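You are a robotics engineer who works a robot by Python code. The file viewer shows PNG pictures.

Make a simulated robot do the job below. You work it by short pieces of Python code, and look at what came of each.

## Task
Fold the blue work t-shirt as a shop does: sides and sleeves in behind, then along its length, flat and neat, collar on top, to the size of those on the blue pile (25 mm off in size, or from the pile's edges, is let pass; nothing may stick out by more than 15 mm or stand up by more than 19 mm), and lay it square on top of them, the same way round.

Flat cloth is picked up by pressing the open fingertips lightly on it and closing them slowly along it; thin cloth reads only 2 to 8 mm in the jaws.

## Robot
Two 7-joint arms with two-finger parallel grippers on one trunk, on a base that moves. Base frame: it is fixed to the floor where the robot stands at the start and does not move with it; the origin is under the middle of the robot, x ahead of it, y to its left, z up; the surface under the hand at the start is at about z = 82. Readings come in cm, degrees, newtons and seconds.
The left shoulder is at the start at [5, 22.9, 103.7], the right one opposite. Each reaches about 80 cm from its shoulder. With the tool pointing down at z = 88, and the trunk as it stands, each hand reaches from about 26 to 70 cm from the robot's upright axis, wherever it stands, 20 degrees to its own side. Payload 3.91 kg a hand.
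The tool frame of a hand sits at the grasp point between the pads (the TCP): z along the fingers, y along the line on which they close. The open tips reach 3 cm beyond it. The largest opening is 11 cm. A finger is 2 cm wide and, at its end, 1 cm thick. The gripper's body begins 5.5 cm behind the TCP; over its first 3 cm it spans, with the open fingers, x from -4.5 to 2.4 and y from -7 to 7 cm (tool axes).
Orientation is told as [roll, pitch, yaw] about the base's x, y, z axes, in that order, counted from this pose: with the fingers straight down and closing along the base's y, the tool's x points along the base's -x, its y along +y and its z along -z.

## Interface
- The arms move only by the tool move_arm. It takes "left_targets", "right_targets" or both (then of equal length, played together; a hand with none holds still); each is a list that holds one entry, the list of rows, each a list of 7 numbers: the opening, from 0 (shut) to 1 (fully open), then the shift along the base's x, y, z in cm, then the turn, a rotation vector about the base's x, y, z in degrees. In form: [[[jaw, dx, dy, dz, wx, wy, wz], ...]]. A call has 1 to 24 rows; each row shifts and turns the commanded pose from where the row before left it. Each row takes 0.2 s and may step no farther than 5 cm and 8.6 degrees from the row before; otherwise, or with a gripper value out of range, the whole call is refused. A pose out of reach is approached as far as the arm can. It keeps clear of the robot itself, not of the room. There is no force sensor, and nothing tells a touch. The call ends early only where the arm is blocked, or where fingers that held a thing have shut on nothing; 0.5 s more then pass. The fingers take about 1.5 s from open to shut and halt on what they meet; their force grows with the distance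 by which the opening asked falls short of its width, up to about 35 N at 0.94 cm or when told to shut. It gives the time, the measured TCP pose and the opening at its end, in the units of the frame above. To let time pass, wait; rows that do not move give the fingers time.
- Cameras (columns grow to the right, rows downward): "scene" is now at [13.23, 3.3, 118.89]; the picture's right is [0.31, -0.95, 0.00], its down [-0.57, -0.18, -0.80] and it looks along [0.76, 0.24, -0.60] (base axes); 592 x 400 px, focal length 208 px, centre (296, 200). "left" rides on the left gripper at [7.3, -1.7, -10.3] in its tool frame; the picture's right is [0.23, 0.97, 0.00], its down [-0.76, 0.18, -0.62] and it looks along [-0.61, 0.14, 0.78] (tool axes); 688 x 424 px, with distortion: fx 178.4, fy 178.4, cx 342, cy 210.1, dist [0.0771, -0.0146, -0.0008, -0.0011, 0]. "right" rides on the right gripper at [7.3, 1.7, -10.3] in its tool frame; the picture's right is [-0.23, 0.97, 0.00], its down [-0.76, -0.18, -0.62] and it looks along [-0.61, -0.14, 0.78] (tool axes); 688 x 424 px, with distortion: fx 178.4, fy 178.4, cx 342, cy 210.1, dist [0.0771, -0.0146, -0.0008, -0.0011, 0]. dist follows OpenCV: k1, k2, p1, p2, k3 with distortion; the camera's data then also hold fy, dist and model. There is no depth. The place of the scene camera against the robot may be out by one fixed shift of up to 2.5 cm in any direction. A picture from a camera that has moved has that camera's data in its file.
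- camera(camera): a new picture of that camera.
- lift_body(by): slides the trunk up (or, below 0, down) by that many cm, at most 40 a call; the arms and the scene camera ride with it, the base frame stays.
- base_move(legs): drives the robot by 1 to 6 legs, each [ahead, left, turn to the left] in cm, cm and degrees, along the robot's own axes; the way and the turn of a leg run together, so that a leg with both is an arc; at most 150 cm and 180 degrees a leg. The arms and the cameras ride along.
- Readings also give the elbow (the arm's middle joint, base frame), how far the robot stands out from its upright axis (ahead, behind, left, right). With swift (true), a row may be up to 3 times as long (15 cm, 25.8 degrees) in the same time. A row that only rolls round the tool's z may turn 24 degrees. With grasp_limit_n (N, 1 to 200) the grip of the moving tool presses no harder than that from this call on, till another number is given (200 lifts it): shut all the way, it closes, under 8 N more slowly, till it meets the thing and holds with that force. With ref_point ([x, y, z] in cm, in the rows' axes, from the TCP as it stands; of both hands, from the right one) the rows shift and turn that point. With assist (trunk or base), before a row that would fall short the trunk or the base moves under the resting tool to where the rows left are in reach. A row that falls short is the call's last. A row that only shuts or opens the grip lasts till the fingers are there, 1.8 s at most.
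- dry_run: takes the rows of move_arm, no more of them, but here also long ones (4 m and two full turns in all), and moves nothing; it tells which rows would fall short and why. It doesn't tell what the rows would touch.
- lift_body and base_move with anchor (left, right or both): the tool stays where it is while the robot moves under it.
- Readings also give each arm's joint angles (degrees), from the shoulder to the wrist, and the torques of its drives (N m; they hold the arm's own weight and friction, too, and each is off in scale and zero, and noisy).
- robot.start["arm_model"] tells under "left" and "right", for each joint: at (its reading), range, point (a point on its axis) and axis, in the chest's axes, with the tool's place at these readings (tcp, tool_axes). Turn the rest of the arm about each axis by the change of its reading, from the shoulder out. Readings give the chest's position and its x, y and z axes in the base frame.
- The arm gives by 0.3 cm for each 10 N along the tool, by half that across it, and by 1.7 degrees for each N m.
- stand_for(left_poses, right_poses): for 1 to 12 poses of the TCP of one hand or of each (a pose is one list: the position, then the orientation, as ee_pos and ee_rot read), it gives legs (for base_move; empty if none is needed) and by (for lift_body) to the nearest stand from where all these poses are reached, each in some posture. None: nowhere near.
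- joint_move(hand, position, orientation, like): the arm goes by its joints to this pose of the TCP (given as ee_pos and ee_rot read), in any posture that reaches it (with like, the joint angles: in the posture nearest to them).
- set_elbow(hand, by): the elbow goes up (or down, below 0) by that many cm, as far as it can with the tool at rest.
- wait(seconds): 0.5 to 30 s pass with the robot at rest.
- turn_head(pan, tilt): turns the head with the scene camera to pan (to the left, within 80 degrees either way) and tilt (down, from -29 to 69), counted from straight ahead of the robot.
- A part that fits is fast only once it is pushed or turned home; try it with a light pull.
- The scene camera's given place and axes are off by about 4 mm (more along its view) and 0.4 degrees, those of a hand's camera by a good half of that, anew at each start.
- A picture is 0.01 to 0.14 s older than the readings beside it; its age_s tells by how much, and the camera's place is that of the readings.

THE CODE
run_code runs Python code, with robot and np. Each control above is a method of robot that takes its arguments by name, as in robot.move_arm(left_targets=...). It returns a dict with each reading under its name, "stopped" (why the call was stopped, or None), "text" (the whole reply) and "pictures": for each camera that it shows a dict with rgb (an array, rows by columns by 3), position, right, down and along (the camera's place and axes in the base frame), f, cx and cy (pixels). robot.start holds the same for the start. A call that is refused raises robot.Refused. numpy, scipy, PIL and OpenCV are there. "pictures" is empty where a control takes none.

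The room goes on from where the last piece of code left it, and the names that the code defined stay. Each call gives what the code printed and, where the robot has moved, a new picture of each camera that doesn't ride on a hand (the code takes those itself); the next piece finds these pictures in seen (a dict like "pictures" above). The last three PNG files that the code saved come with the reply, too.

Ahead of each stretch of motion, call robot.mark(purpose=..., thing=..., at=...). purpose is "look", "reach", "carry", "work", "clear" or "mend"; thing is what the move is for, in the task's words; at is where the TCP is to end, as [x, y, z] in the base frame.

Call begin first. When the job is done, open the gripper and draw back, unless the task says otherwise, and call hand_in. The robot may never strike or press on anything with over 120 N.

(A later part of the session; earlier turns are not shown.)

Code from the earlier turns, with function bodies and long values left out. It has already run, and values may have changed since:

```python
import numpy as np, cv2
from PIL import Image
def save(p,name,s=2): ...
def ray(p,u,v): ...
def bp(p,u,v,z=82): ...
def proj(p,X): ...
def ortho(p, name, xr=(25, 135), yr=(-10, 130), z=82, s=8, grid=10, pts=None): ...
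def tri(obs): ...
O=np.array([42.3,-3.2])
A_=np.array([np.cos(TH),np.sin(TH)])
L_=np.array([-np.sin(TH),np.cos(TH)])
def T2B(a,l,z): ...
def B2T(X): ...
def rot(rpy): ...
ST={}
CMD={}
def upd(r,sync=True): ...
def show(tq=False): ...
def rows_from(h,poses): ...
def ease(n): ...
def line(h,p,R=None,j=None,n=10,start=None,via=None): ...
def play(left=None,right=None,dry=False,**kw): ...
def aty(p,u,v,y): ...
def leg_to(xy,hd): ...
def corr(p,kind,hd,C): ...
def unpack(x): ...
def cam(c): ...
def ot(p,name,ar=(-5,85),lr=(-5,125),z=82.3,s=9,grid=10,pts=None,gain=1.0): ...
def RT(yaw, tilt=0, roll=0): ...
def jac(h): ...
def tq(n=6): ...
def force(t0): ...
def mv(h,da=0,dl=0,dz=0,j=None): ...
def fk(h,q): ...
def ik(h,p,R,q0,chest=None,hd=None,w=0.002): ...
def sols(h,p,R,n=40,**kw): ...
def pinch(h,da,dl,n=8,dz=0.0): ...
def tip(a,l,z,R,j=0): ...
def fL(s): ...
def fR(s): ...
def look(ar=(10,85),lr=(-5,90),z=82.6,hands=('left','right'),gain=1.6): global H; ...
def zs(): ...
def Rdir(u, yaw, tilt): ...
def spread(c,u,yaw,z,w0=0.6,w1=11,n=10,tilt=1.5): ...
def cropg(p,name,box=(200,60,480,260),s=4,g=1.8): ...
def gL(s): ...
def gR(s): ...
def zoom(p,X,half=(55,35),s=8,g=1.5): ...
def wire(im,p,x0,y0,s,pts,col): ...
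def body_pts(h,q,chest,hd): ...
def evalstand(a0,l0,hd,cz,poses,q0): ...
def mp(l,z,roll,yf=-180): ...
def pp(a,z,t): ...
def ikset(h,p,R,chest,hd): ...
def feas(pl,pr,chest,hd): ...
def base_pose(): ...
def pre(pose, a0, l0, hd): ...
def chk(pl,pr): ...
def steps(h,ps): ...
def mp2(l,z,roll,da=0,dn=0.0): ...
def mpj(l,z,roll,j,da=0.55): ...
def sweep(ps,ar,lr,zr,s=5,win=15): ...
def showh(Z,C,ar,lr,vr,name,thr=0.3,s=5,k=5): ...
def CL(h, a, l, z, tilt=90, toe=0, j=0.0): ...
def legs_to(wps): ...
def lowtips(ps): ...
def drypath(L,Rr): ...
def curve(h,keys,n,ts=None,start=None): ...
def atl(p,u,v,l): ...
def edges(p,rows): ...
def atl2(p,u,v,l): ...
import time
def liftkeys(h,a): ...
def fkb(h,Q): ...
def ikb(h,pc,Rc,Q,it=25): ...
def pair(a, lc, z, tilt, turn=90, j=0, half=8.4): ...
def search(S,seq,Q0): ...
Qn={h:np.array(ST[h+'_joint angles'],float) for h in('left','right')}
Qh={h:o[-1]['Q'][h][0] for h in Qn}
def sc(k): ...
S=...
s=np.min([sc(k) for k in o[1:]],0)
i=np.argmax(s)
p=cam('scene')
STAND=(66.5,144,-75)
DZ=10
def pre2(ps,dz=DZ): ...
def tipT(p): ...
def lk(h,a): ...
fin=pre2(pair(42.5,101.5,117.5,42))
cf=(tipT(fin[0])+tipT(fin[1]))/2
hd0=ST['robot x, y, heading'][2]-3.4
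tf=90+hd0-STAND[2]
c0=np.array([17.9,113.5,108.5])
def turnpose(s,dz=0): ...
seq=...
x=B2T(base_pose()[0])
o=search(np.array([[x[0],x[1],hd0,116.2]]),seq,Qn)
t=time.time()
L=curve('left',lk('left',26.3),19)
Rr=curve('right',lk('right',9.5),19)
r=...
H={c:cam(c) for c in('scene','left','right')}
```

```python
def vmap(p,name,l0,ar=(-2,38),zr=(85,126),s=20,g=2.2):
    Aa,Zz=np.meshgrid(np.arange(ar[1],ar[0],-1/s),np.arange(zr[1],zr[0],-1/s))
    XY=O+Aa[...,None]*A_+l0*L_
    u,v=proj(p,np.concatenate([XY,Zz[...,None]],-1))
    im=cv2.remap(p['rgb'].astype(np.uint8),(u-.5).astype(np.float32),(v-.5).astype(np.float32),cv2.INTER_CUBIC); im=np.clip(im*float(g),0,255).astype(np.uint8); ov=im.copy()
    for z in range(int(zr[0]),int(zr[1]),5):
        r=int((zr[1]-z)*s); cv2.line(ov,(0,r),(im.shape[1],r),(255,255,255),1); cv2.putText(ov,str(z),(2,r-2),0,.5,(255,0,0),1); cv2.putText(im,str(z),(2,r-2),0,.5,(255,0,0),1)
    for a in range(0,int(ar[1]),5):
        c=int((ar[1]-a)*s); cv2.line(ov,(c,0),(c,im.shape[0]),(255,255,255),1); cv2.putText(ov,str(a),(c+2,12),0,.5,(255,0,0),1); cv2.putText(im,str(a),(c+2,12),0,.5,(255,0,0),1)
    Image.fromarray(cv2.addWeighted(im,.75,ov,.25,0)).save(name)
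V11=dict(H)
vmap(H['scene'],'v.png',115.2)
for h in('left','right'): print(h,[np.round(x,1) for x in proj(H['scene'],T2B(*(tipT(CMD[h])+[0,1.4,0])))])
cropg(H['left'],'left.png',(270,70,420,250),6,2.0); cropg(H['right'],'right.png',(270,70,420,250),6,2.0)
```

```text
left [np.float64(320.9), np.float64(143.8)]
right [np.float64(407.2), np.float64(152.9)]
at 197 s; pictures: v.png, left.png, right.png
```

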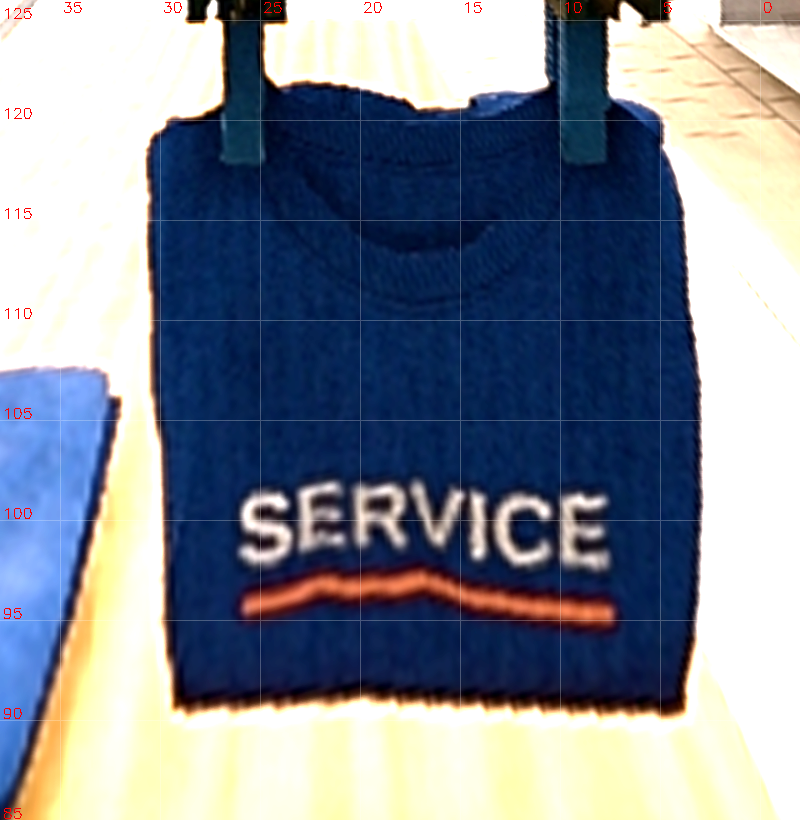

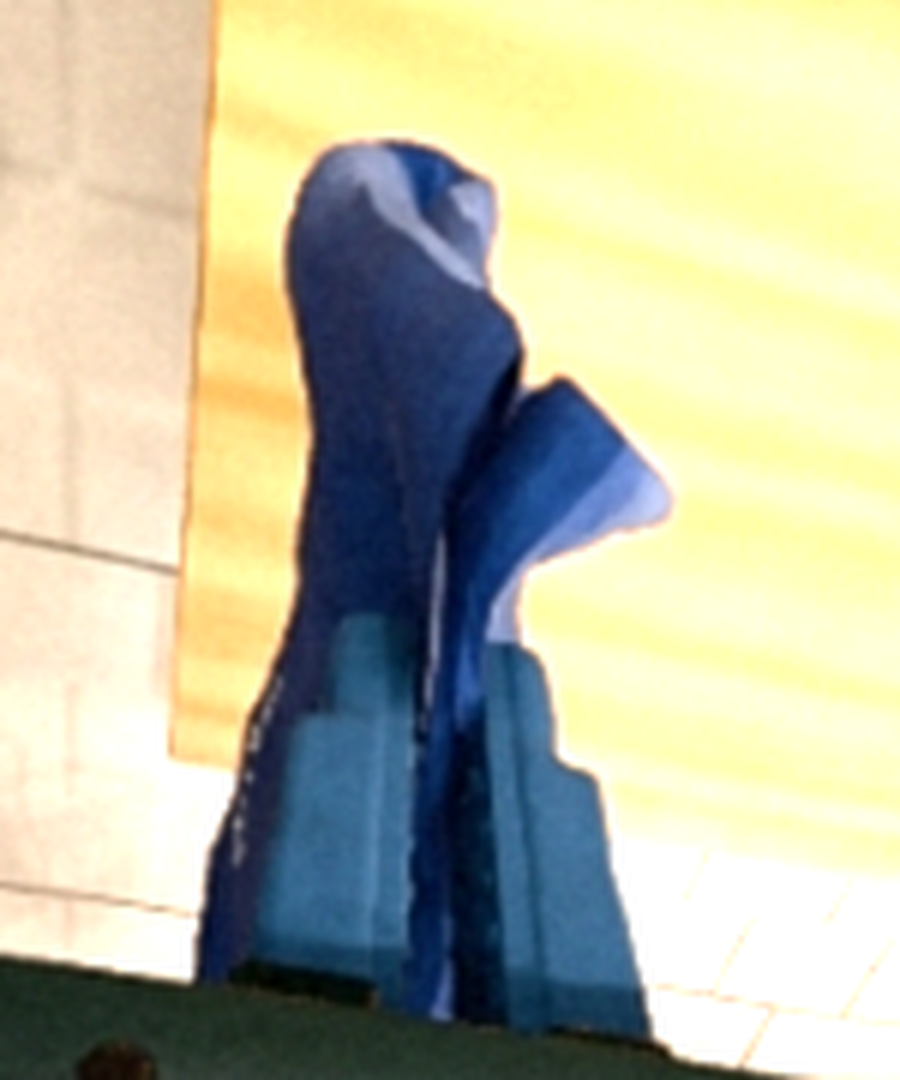

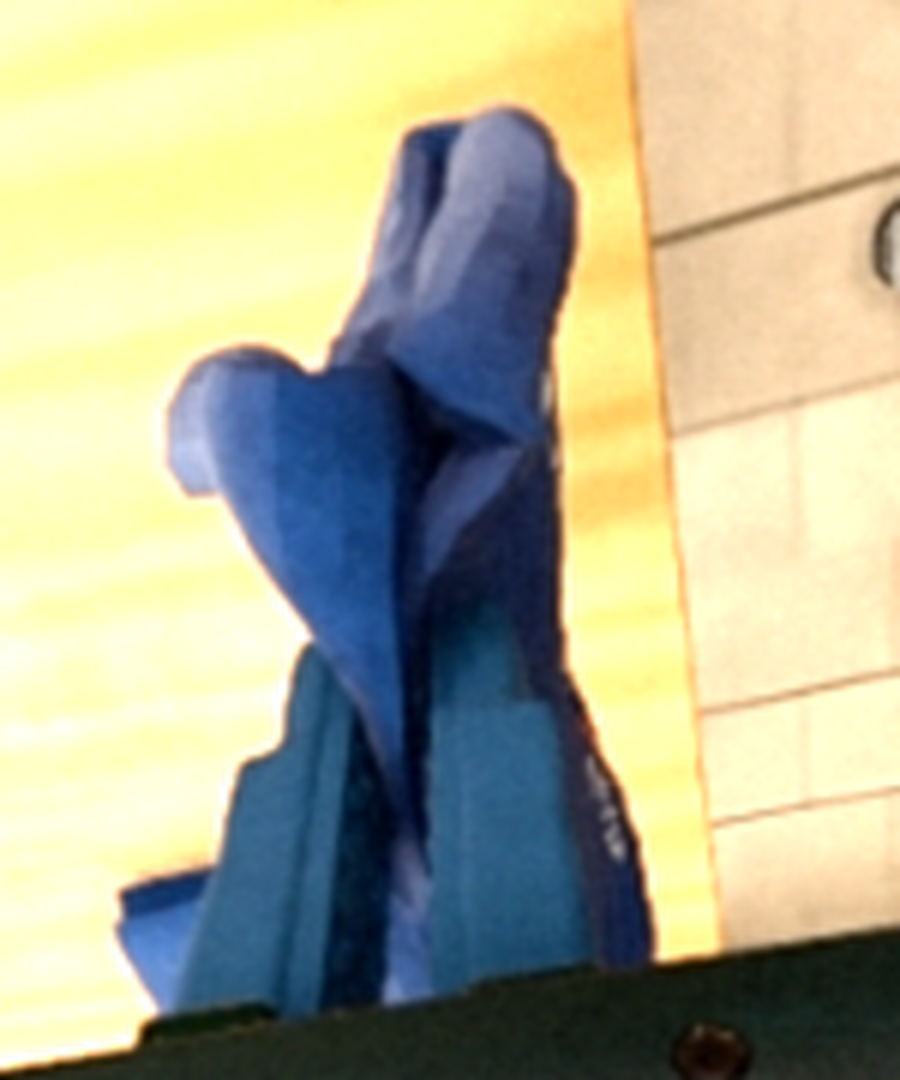

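```python
ps=[turnpose(s,10) for s in np.clip(ease(20),0,1)]
L=[p[0] for p in ps]; Rr=[p[1] for p in ps]
print(steps('left',L),steps('right',Rr)); txt=drypath(L,Rr); print(txt); assert 'every row' in txt
robot.mark(purpose='carry',thing='blue work t-shirt',at=[float(x) for x in pair(42.5,101.5,117.5,42)[0][0]])
r=play(L,Rr); show()
print(legs_to([STAND]))
H={c:cam(c) for c in('scene','left','right')}
for h in('left','right'): cropg(H[h],h+'.png',(0,0,688,424),2,1.5)
```

```text
(np.float64(2.89), np.float64(5.59)) (np.float64(1.74), np.float64(5.59))
every row is in reach
left T [ -7.96 139.73 119.87] cmd [ -7.99 139.68 119.73] rot [-41.9, 0.2, -102.0] w 0.77 q [96.3, -16.8, -81.0, 83.0, 99.0, -56.1, 84.6] elb [68.2, 131.31, 129.79] 
right T [-12.34 123.5  119.78] cmd [-12.4  123.47 119.73] rot [42.1, 0.0, 78.2] w 0.83 q [127.9, 40.6, -127.7, 100.1, 96.2, -113.1, -119.8] elb [13.9, 136.99, 140.41] 
t 202.3 base [54.54, 164.64, -86.8] chest [54.22, 164.43, 126.24] out [55.0, 30.0, 30.0, 49.0] stopped None
[[28.421074762569194, 41.13995721147012, 15.199999999999989]]
at 202 s; pictures: scene, left.png, right.png
```

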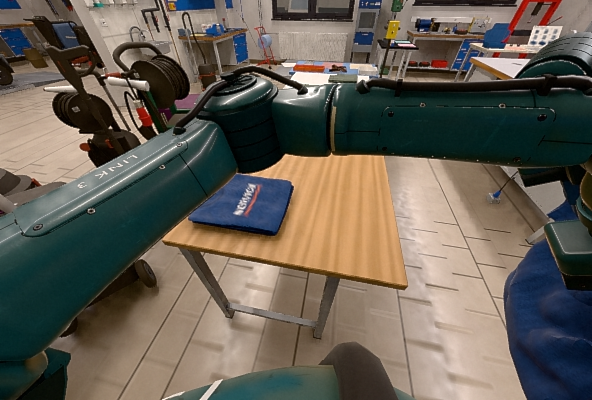

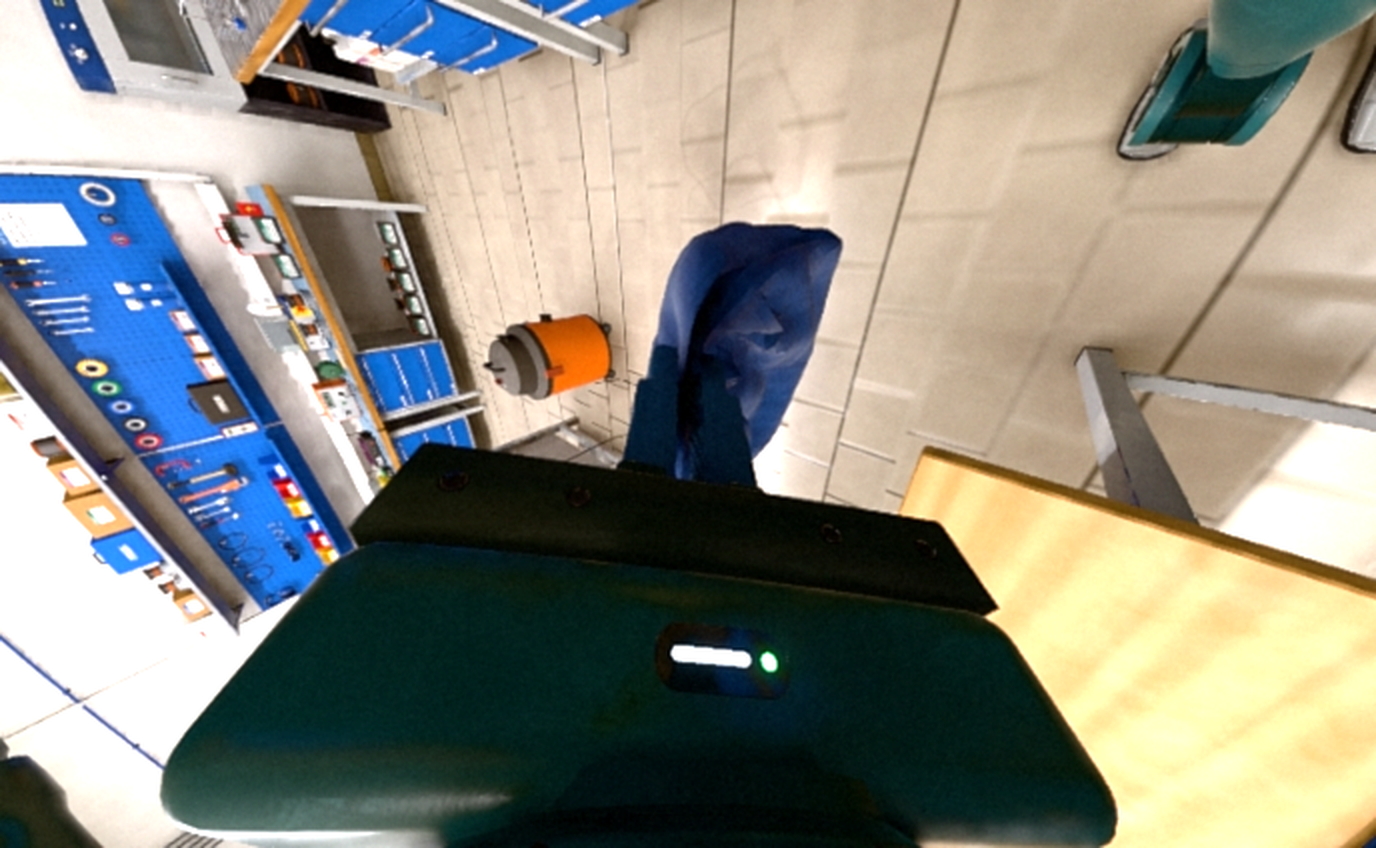

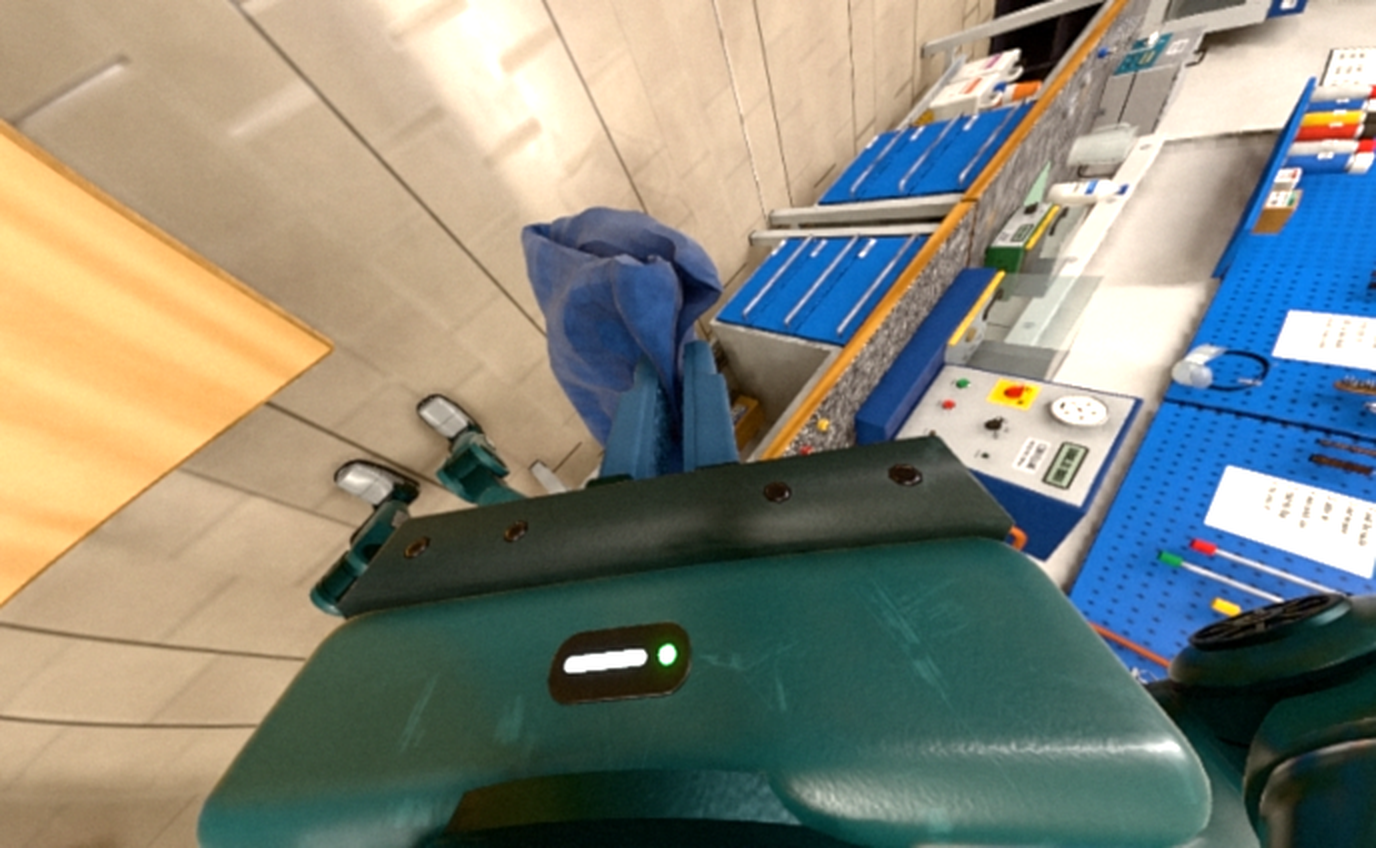

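```python
r=robot.base_move(legs=legs_to([STAND])); upd(r); show()
r=robot.turn_head(pan=-30,tilt=48); upd(r); show()
print([tipT(CMD[h]).round(2) for h in('left','right')],B2T(base_pose()[0]).round(1))
H={c:cam(c) for c in('scene','left','right')}
for h in('left','right'): cropg(H[h],h+'.png',(0,0,688,424),2,1.5)
cropg(H['scene'],'s.png',(120,40,520,340),3,1.5)
```

```text
left T [ 29.13 117.73 119.83] cmd [ 29.13 117.73 119.83] rot [-41.9, 0.1, -90.5] w 0.77 q [96.3, -16.7, -81.0, 83.1, 99.0, -56.0, 84.5] elb [106.61, 119.99, 129.69] 
right T [ 28.1  100.98 119.81] cmd [ 28.1  100.98 119.81] rot [42.2, 0.1, 89.6] w 0.83 q [127.9, 40.5, -127.6, 100.0, 96.3, -113.1, -119.7] elb [52.19, 114.71, 140.38] 
t 210.8 base [86.28, 149.74, -75.1] chest [86.22, 149.75, 126.23] out [55.0, 30.0, 30.0, 49.0] stopped stopped in leg 1: the robot was blocked (the scanner: something stands in the base's way); the commanded pose is now the measured one
left T [ 29.14 117.72 119.83] cmd [ 29.14 117.72 119.83] rot [-41.9, 0.1, -90.5] w 0.77 q [96.3, -16.7, -81.0, 83.1, 99.0, -56.0, 84.5] elb [106.61, 119.99, 129.69] 
right T [ 28.1  100.98 119.81] cmd [ 28.1  100.98 119.81] rot [42.2, 0.1, 89.6] w 0.83 q [127.9, 40.5, -127.6, 100.0, 96.3, -113.1, -119.7] elb [52.19, 114.71, 140.38] 
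t 212.4 base [86.28, 149.74, -75.1] chest [86.22, 149.75, 126.23] out [55.0, 30.0, 30.0, 49.0] stopped None
[array([ 27.14, 117.86, 117.6 ]), array([ 26.09, 101.11, 117.59])] [ 53.  150.1   0. ]
at 212 s; pictures: scene, left.png, right.png, s.png
```

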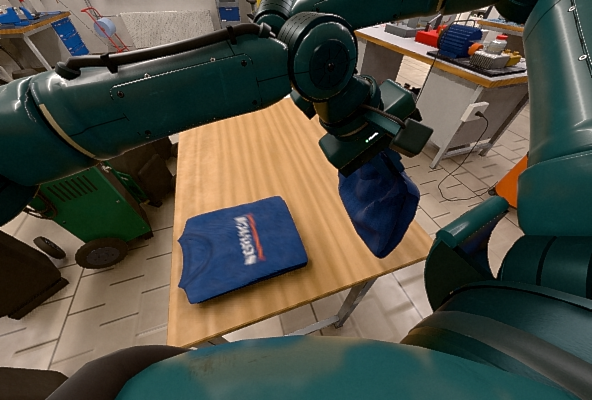

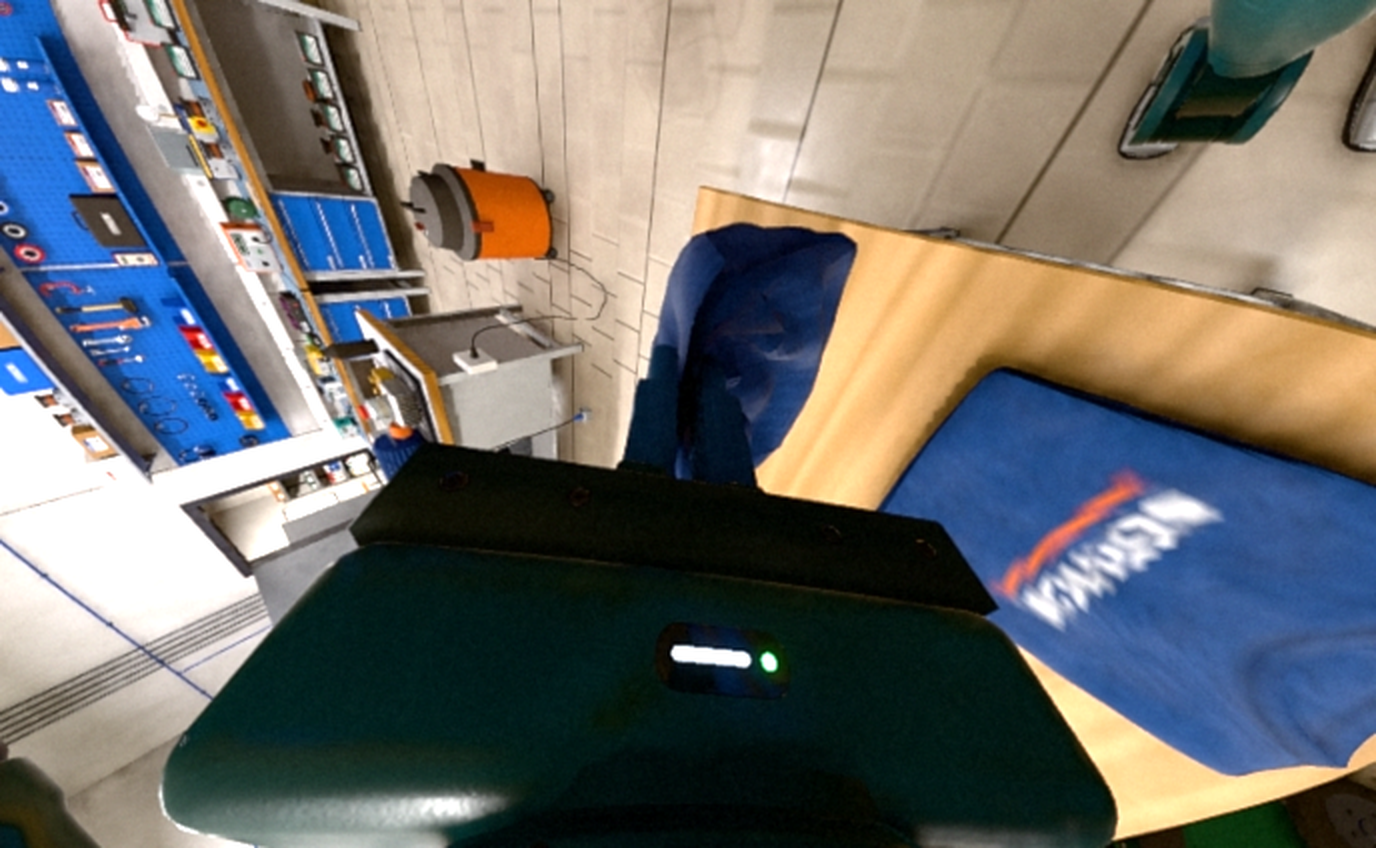

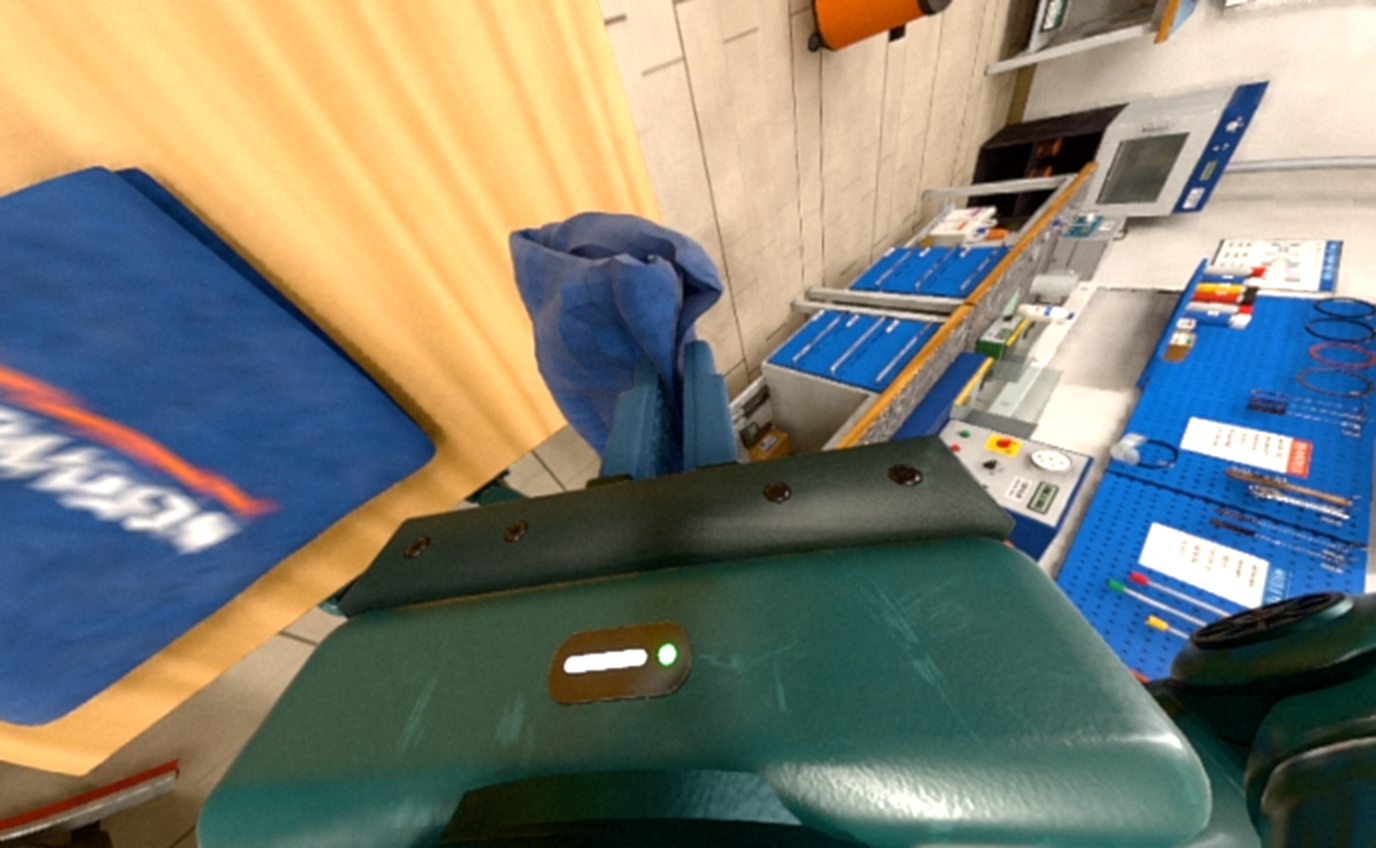

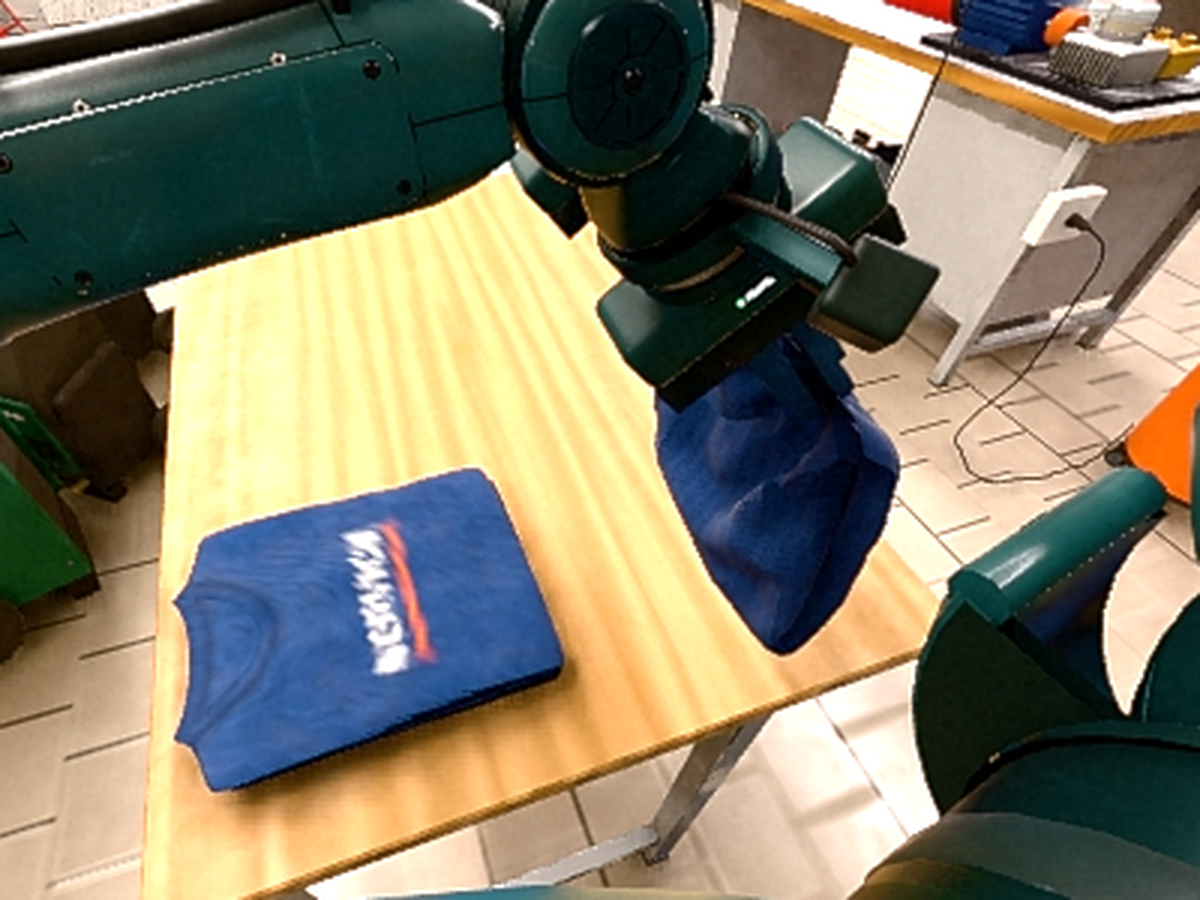

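```python
V12=dict(H)
ims=[ot(H[c],None,ar=(30,80),lr=(80,126),z=86,s=11,grid=5,gain=1.5) for c in('scene','left','right')]
Image.fromarray(np.hstack(ims)).save('a.png')
ot(H['scene'],'b.png',ar=(0,100),lr=(80,170),z=0,s=8,grid=10,gain=1.2)
ot(H['left'],'c.png',ar=(0,100),lr=(80,170),z=0,s=8,grid=10,gain=1.2)
for c in H: print(c,B2T(H[c]['position']).round(1))
print(robot.start['text'][:1500])
```

```text
scene [ 50.  138.2 138.9]
left [ 35.2 124.9 128.4]
right [ 32.8  93.4 129.2]
t: 0.0
left_ee_pos: [39.98, 43.02, 107.87]
left_ee_rot: [-0.3, -0.5, 0.1]
left_width: 11.0
left_joint angles: [-13.5, 123.3, 27.1, 88.6, 122.7, -99.5, 13.6]
left_joint torques: [6.39, 11.47, 6.0, -2.9, -0.09, -0.04, -0.12]
left_elbow: [10.91, 48.29, 120.62]
right_ee_pos: [41.42, 3.19, 111.08]
right_ee_rot: [0.3, -0.2, 0.3]
right_width: 11.0
right_joint angles: [132.3, 4.4, -99.6, 71.3, 131.7, -98.1, 66.1]
right_joint torques: [17.23, 2.76, 4.92, -4.38, 0.07, 0.09, 0.0]
right_elbow: [28.21, -23.29, 124.42]
trunk travel left (down, up): [-25.7, 24.6]
robot x, y, heading: [0.0, -0.13, 0.0]
stands out: [46.0, 30.0, 55.0, 30.0]
chest position: [0.01, 0.0, 103.69]
chest axes: [[1.0, 0.0, 0.0], [0.0, 1.0, 0.0], [0.0, 0.0, 1.0]]
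head pan, tilt: [17.8, 36.7]
at 212 s; pictures: a.png, b.png, c.png
```

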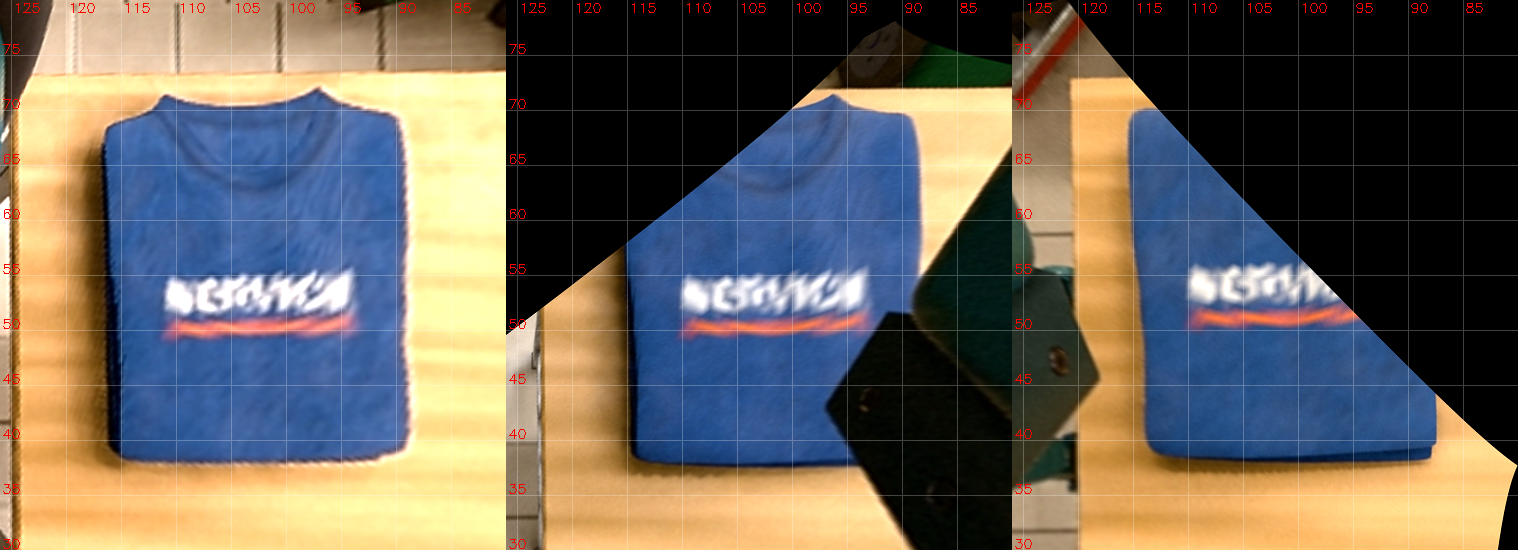

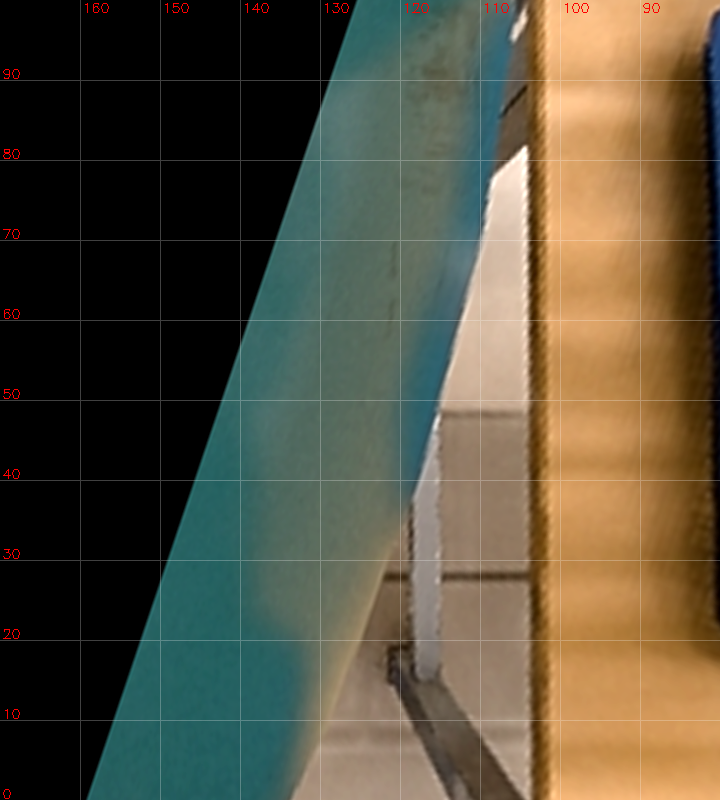

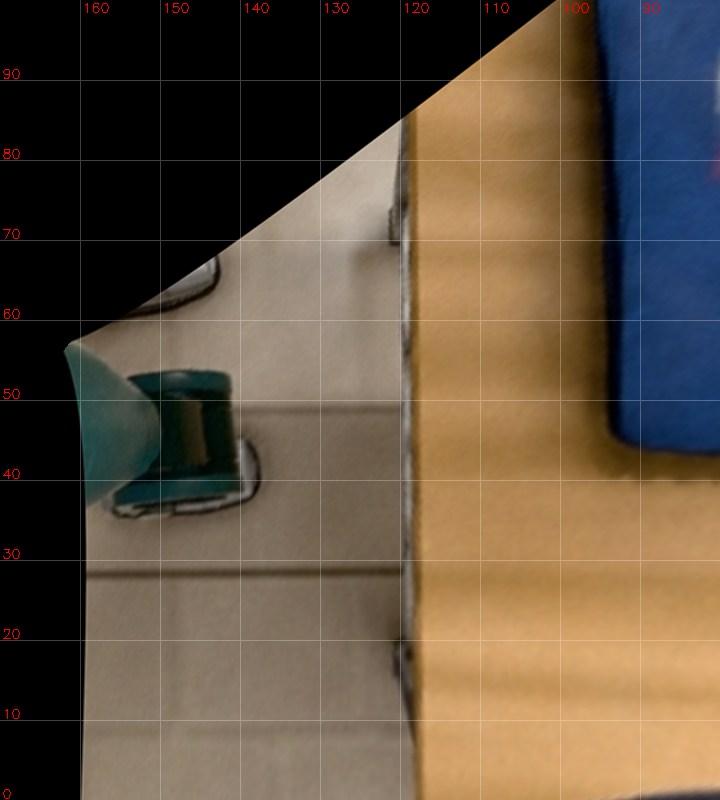

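```python
cropg(H['scene'],'s.png',(320,130,440,270),8,2.6)
cropg(H['left'],'left.png',(300,90,450,250),6,2.8); cropg(H['right'],'right.png',(235,90,385,250),6,1.9)
Qn={h:np.array(ST[h+'_joint angles'],float) for h in('left','right')}
S=np.array([[a,l,hd,z] for a in range(50,100,3) for l in (146,149,152) for hd in (-100,-90,-80,-70,-60,-50,-40) for z in(108,114,120,126)],float)
dist=np.hypot(np.maximum(S[:,0]-74.5,0),S[:,1]-121.3); S=S[dist>30.6]
res={}
for t0 in(45,60):
    o=search(S,[pair(45,101.5,116,t0),pair(40+t0/30,101.5,114,t0)],Qn); res['s%d'%t0]=o[-1]
for t0 in(45,55):
    o=search(S,[pair(50,101.5,110,45),pair(50,101.5,106,t0)],Qn); res['m%d'%t0]=o[-1]
    o=search(S,[pair(50,101.5,110,45),pair(55,101.5,101,t0)],Qn); res['n%d'%t0]=o[-1]
for t1 in(45,55,65,72):
    o=search(S,[pair(50,101.5,110,45),pair(54,101.7,100.5,50),pair(61,101.9,93.5,t1-5),pair(66.7,102,88.3,t1),pair(71.5,102,89,t1-3)],Qn); res['e%d'%t1]=o[-2]; res['w%d'%t1]=o[-1]
for k0 in('s45','s60','m45','m55','n45','n55'):
    for t1 in(45,55,65,72):
        s=np.min([sc(res[k0]),sc(res['e%d'%t1]),sc(res['w%d'%t1])],0)
        print(k0,t1,[(S[i].astype(int).tolist(),round(float(s[i]),1)) for i in np.argsort(-s)[:3]])
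```

```text
s45 45 [([62, 152, -70, 108], -2.4), ([62, 152, -70, 114], -2.9), ([56, 152, -60, 114], -3.2)]
s45 55 [([65, 152, -70, 120], -4.4), ([62, 152, -70, 108], -4.6), ([71, 152, -80, 114], -4.7)]
s45 65 [([65, 152, -70, 114], -5.1), ([65, 152, -70, 120], -6.3), ([59, 152, -60, 114], -6.3)]
s45 72 [([65, 152, -70, 114], -6.5), ([65, 152, -70, 120], -7.7), ([59, 152, -60, 114], -7.9)]
s60 45 [([71, 152, -80, 108], -0.7), ([74, 152, -80, 120], -0.8), ([74, 152, -80, 114], -1.0)]
s60 55 [([74, 152, -80, 114], -1.9), ([68, 152, -70, 114], -2.1), ([68, 152, -70, 120], -2.5)]
s60 65 [([68, 152, -70, 114], -3.3), ([74, 152, -80, 114], -4.0), ([68, 152, -70, 108], -4.2)]
s60 72 [([74, 152, -80, 108], -5.4), ([68, 152, -70, 114], -5.4), ([68, 152, -70, 120], -5.6)]
m45 45 [([68, 152, -70, 114], 5.8), ([62, 152, -60, 120], 5.5), ([77, 152, -80, 120], 3.9)]
m45 55 [([71, 152, -70, 114], 2.1), ([77, 152, -80, 114], 1.4), ([71, 152, -70, 108], 0.2)]
m45 65 [([92, 149, -100, 114], -1.4), ([77, 152, -80, 114], -1.5), ([71, 152, -70, 114], -1.9)]
m45 72 [([77, 152, -80, 114], -3.0), ([80, 152, -80, 120], -3.0), ([86, 152, -90, 114], -3.4)]
m55 45 [([77, 152, -80, 120], 5.9), ([71, 152, -70, 126], 5.5), ([71, 152, -70, 120], 4.8)]
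m55 55 [([80, 152, -80, 120], 2.8), ([71, 152, -70, 114], 2.0), ([80, 152, -80, 114], 1.7)]
m55 65 [([95, 146, -100, 120], -0.4), ([95, 146, -100, 114], -0.6), ([74, 152, -70, 114], -0.8)]
m55 72 [([95, 146, -100, 120], -0.4), ([95, 146, -100, 114], -0.6), ([80, 152, -80, 114], -1.4)]
n45 45 [([71, 152, -70, 120], 10.8), ([65, 152, -60, 120], 8.9), ([65, 152, -60, 126], 8.6)]
n45 55 [([74, 152, -70, 120], 6.4), ([80, 152, -80, 114], 6.0), ([74, 152, -70, 114], 5.8)]
n45 65 [([89, 149, -90, 120], 4.3), ([89, 149, -90, 114], 2.3), ([83, 152, -80, 114], 1.9)]
n45 72 [([95, 146, -100, 120], 0.9), ([89, 149, -90, 114], 0.8), ([83, 152, -80, 114], -0.3)]
n55 45 [([74, 152, -70, 126], 10.0), ([80, 152, -80, 120], 8.5), ([89, 149, -90, 126], 7.7)]
n55 55 [([74, 152, -70, 120], 7.1), ([89, 149, -90, 126], 7.0), ([83, 152, -80, 120], 6.8)]
n55 65 [([89, 149, -90, 120], 5.7), ([89, 149, -90, 114], 3.6), ([77, 152, -70, 120], 3.4)]
n55 72 [([95, 146, -100, 120], 3.3), ([92, 149, -90, 120], 2.9), ([92, 149, -90, 114], 2.4)]
at 212 s; pictures: s.png, left.png, right.png
```

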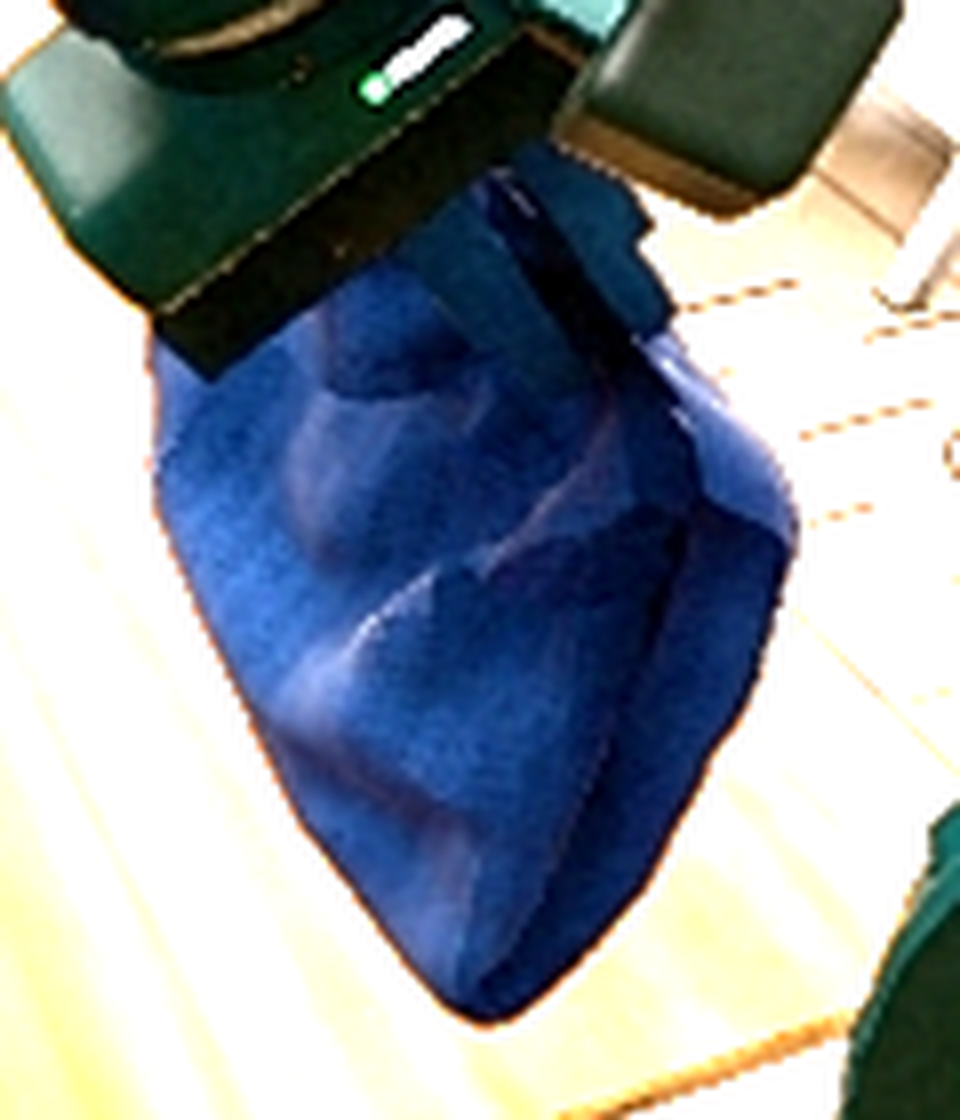

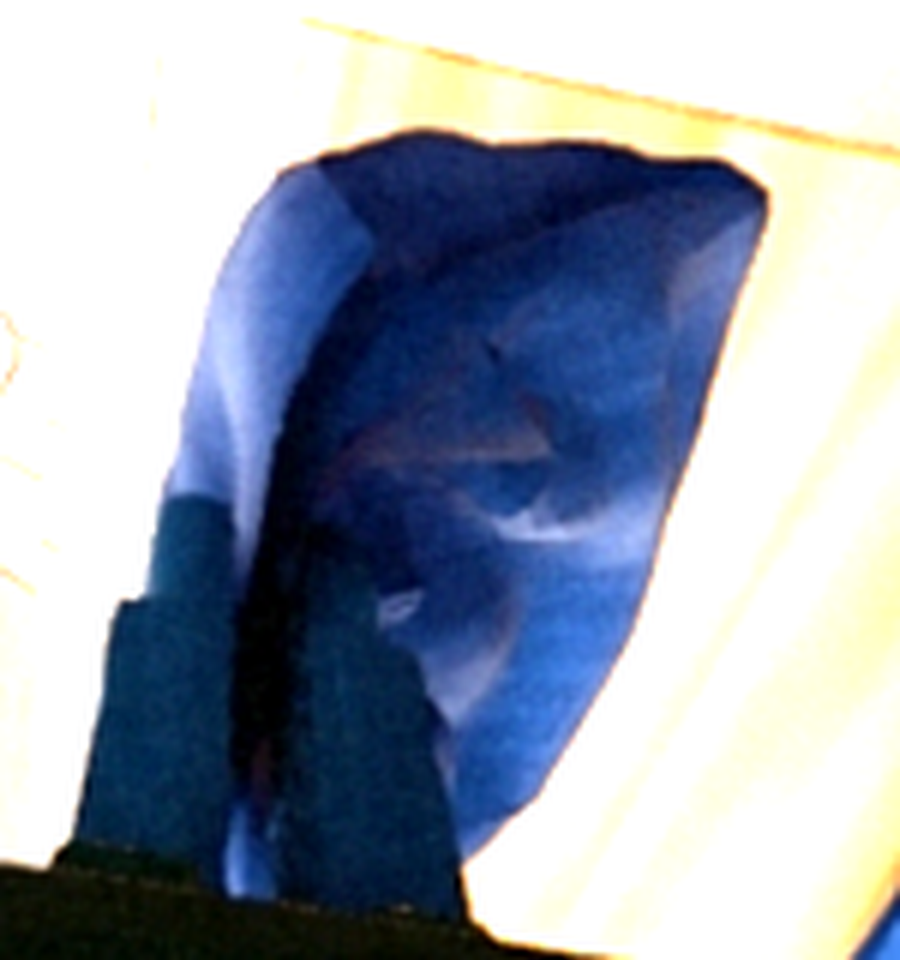

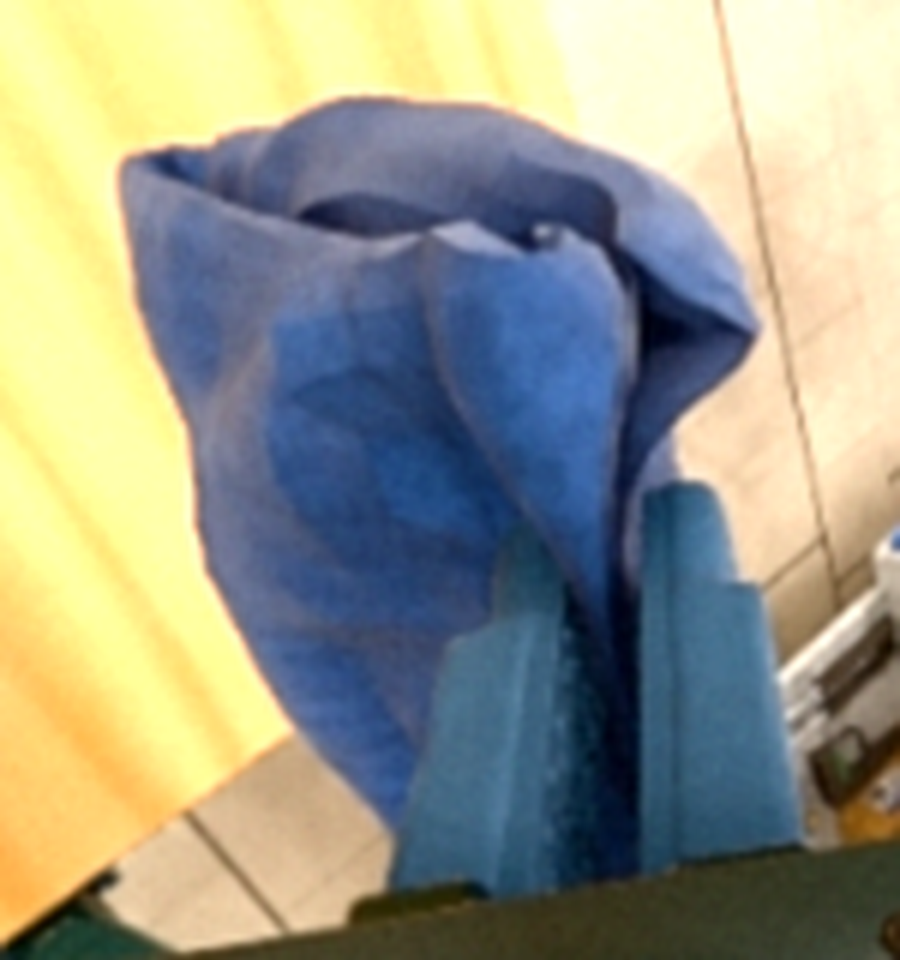

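```python
cropg(H['scene'],'s.png',(165,180,325,315),7,1.3)
cropg(H['left'],'left.png',(430,160,688,410),4,1.6); cropg(H['right'],'right.png',(0,60,260,380),3,1.4)
X,e=tri([(H['scene'],380.5,257.5),(H['left'],427.5,121.5)]); print('near bottom',B2T(X).round(1),e)
X,e=tri([(H['scene'],339.5,191),(H['right'],255,117)]); print('far bottom',B2T(X).round(1),e)
```

```text
near bottom [ 23.9 122.2  93.1] [0.84, 0.84]
far bottom [21.5 97.8 90.9] [0.25, 0.25]
at 212 s; pictures: s.png, left.png, right.png
```

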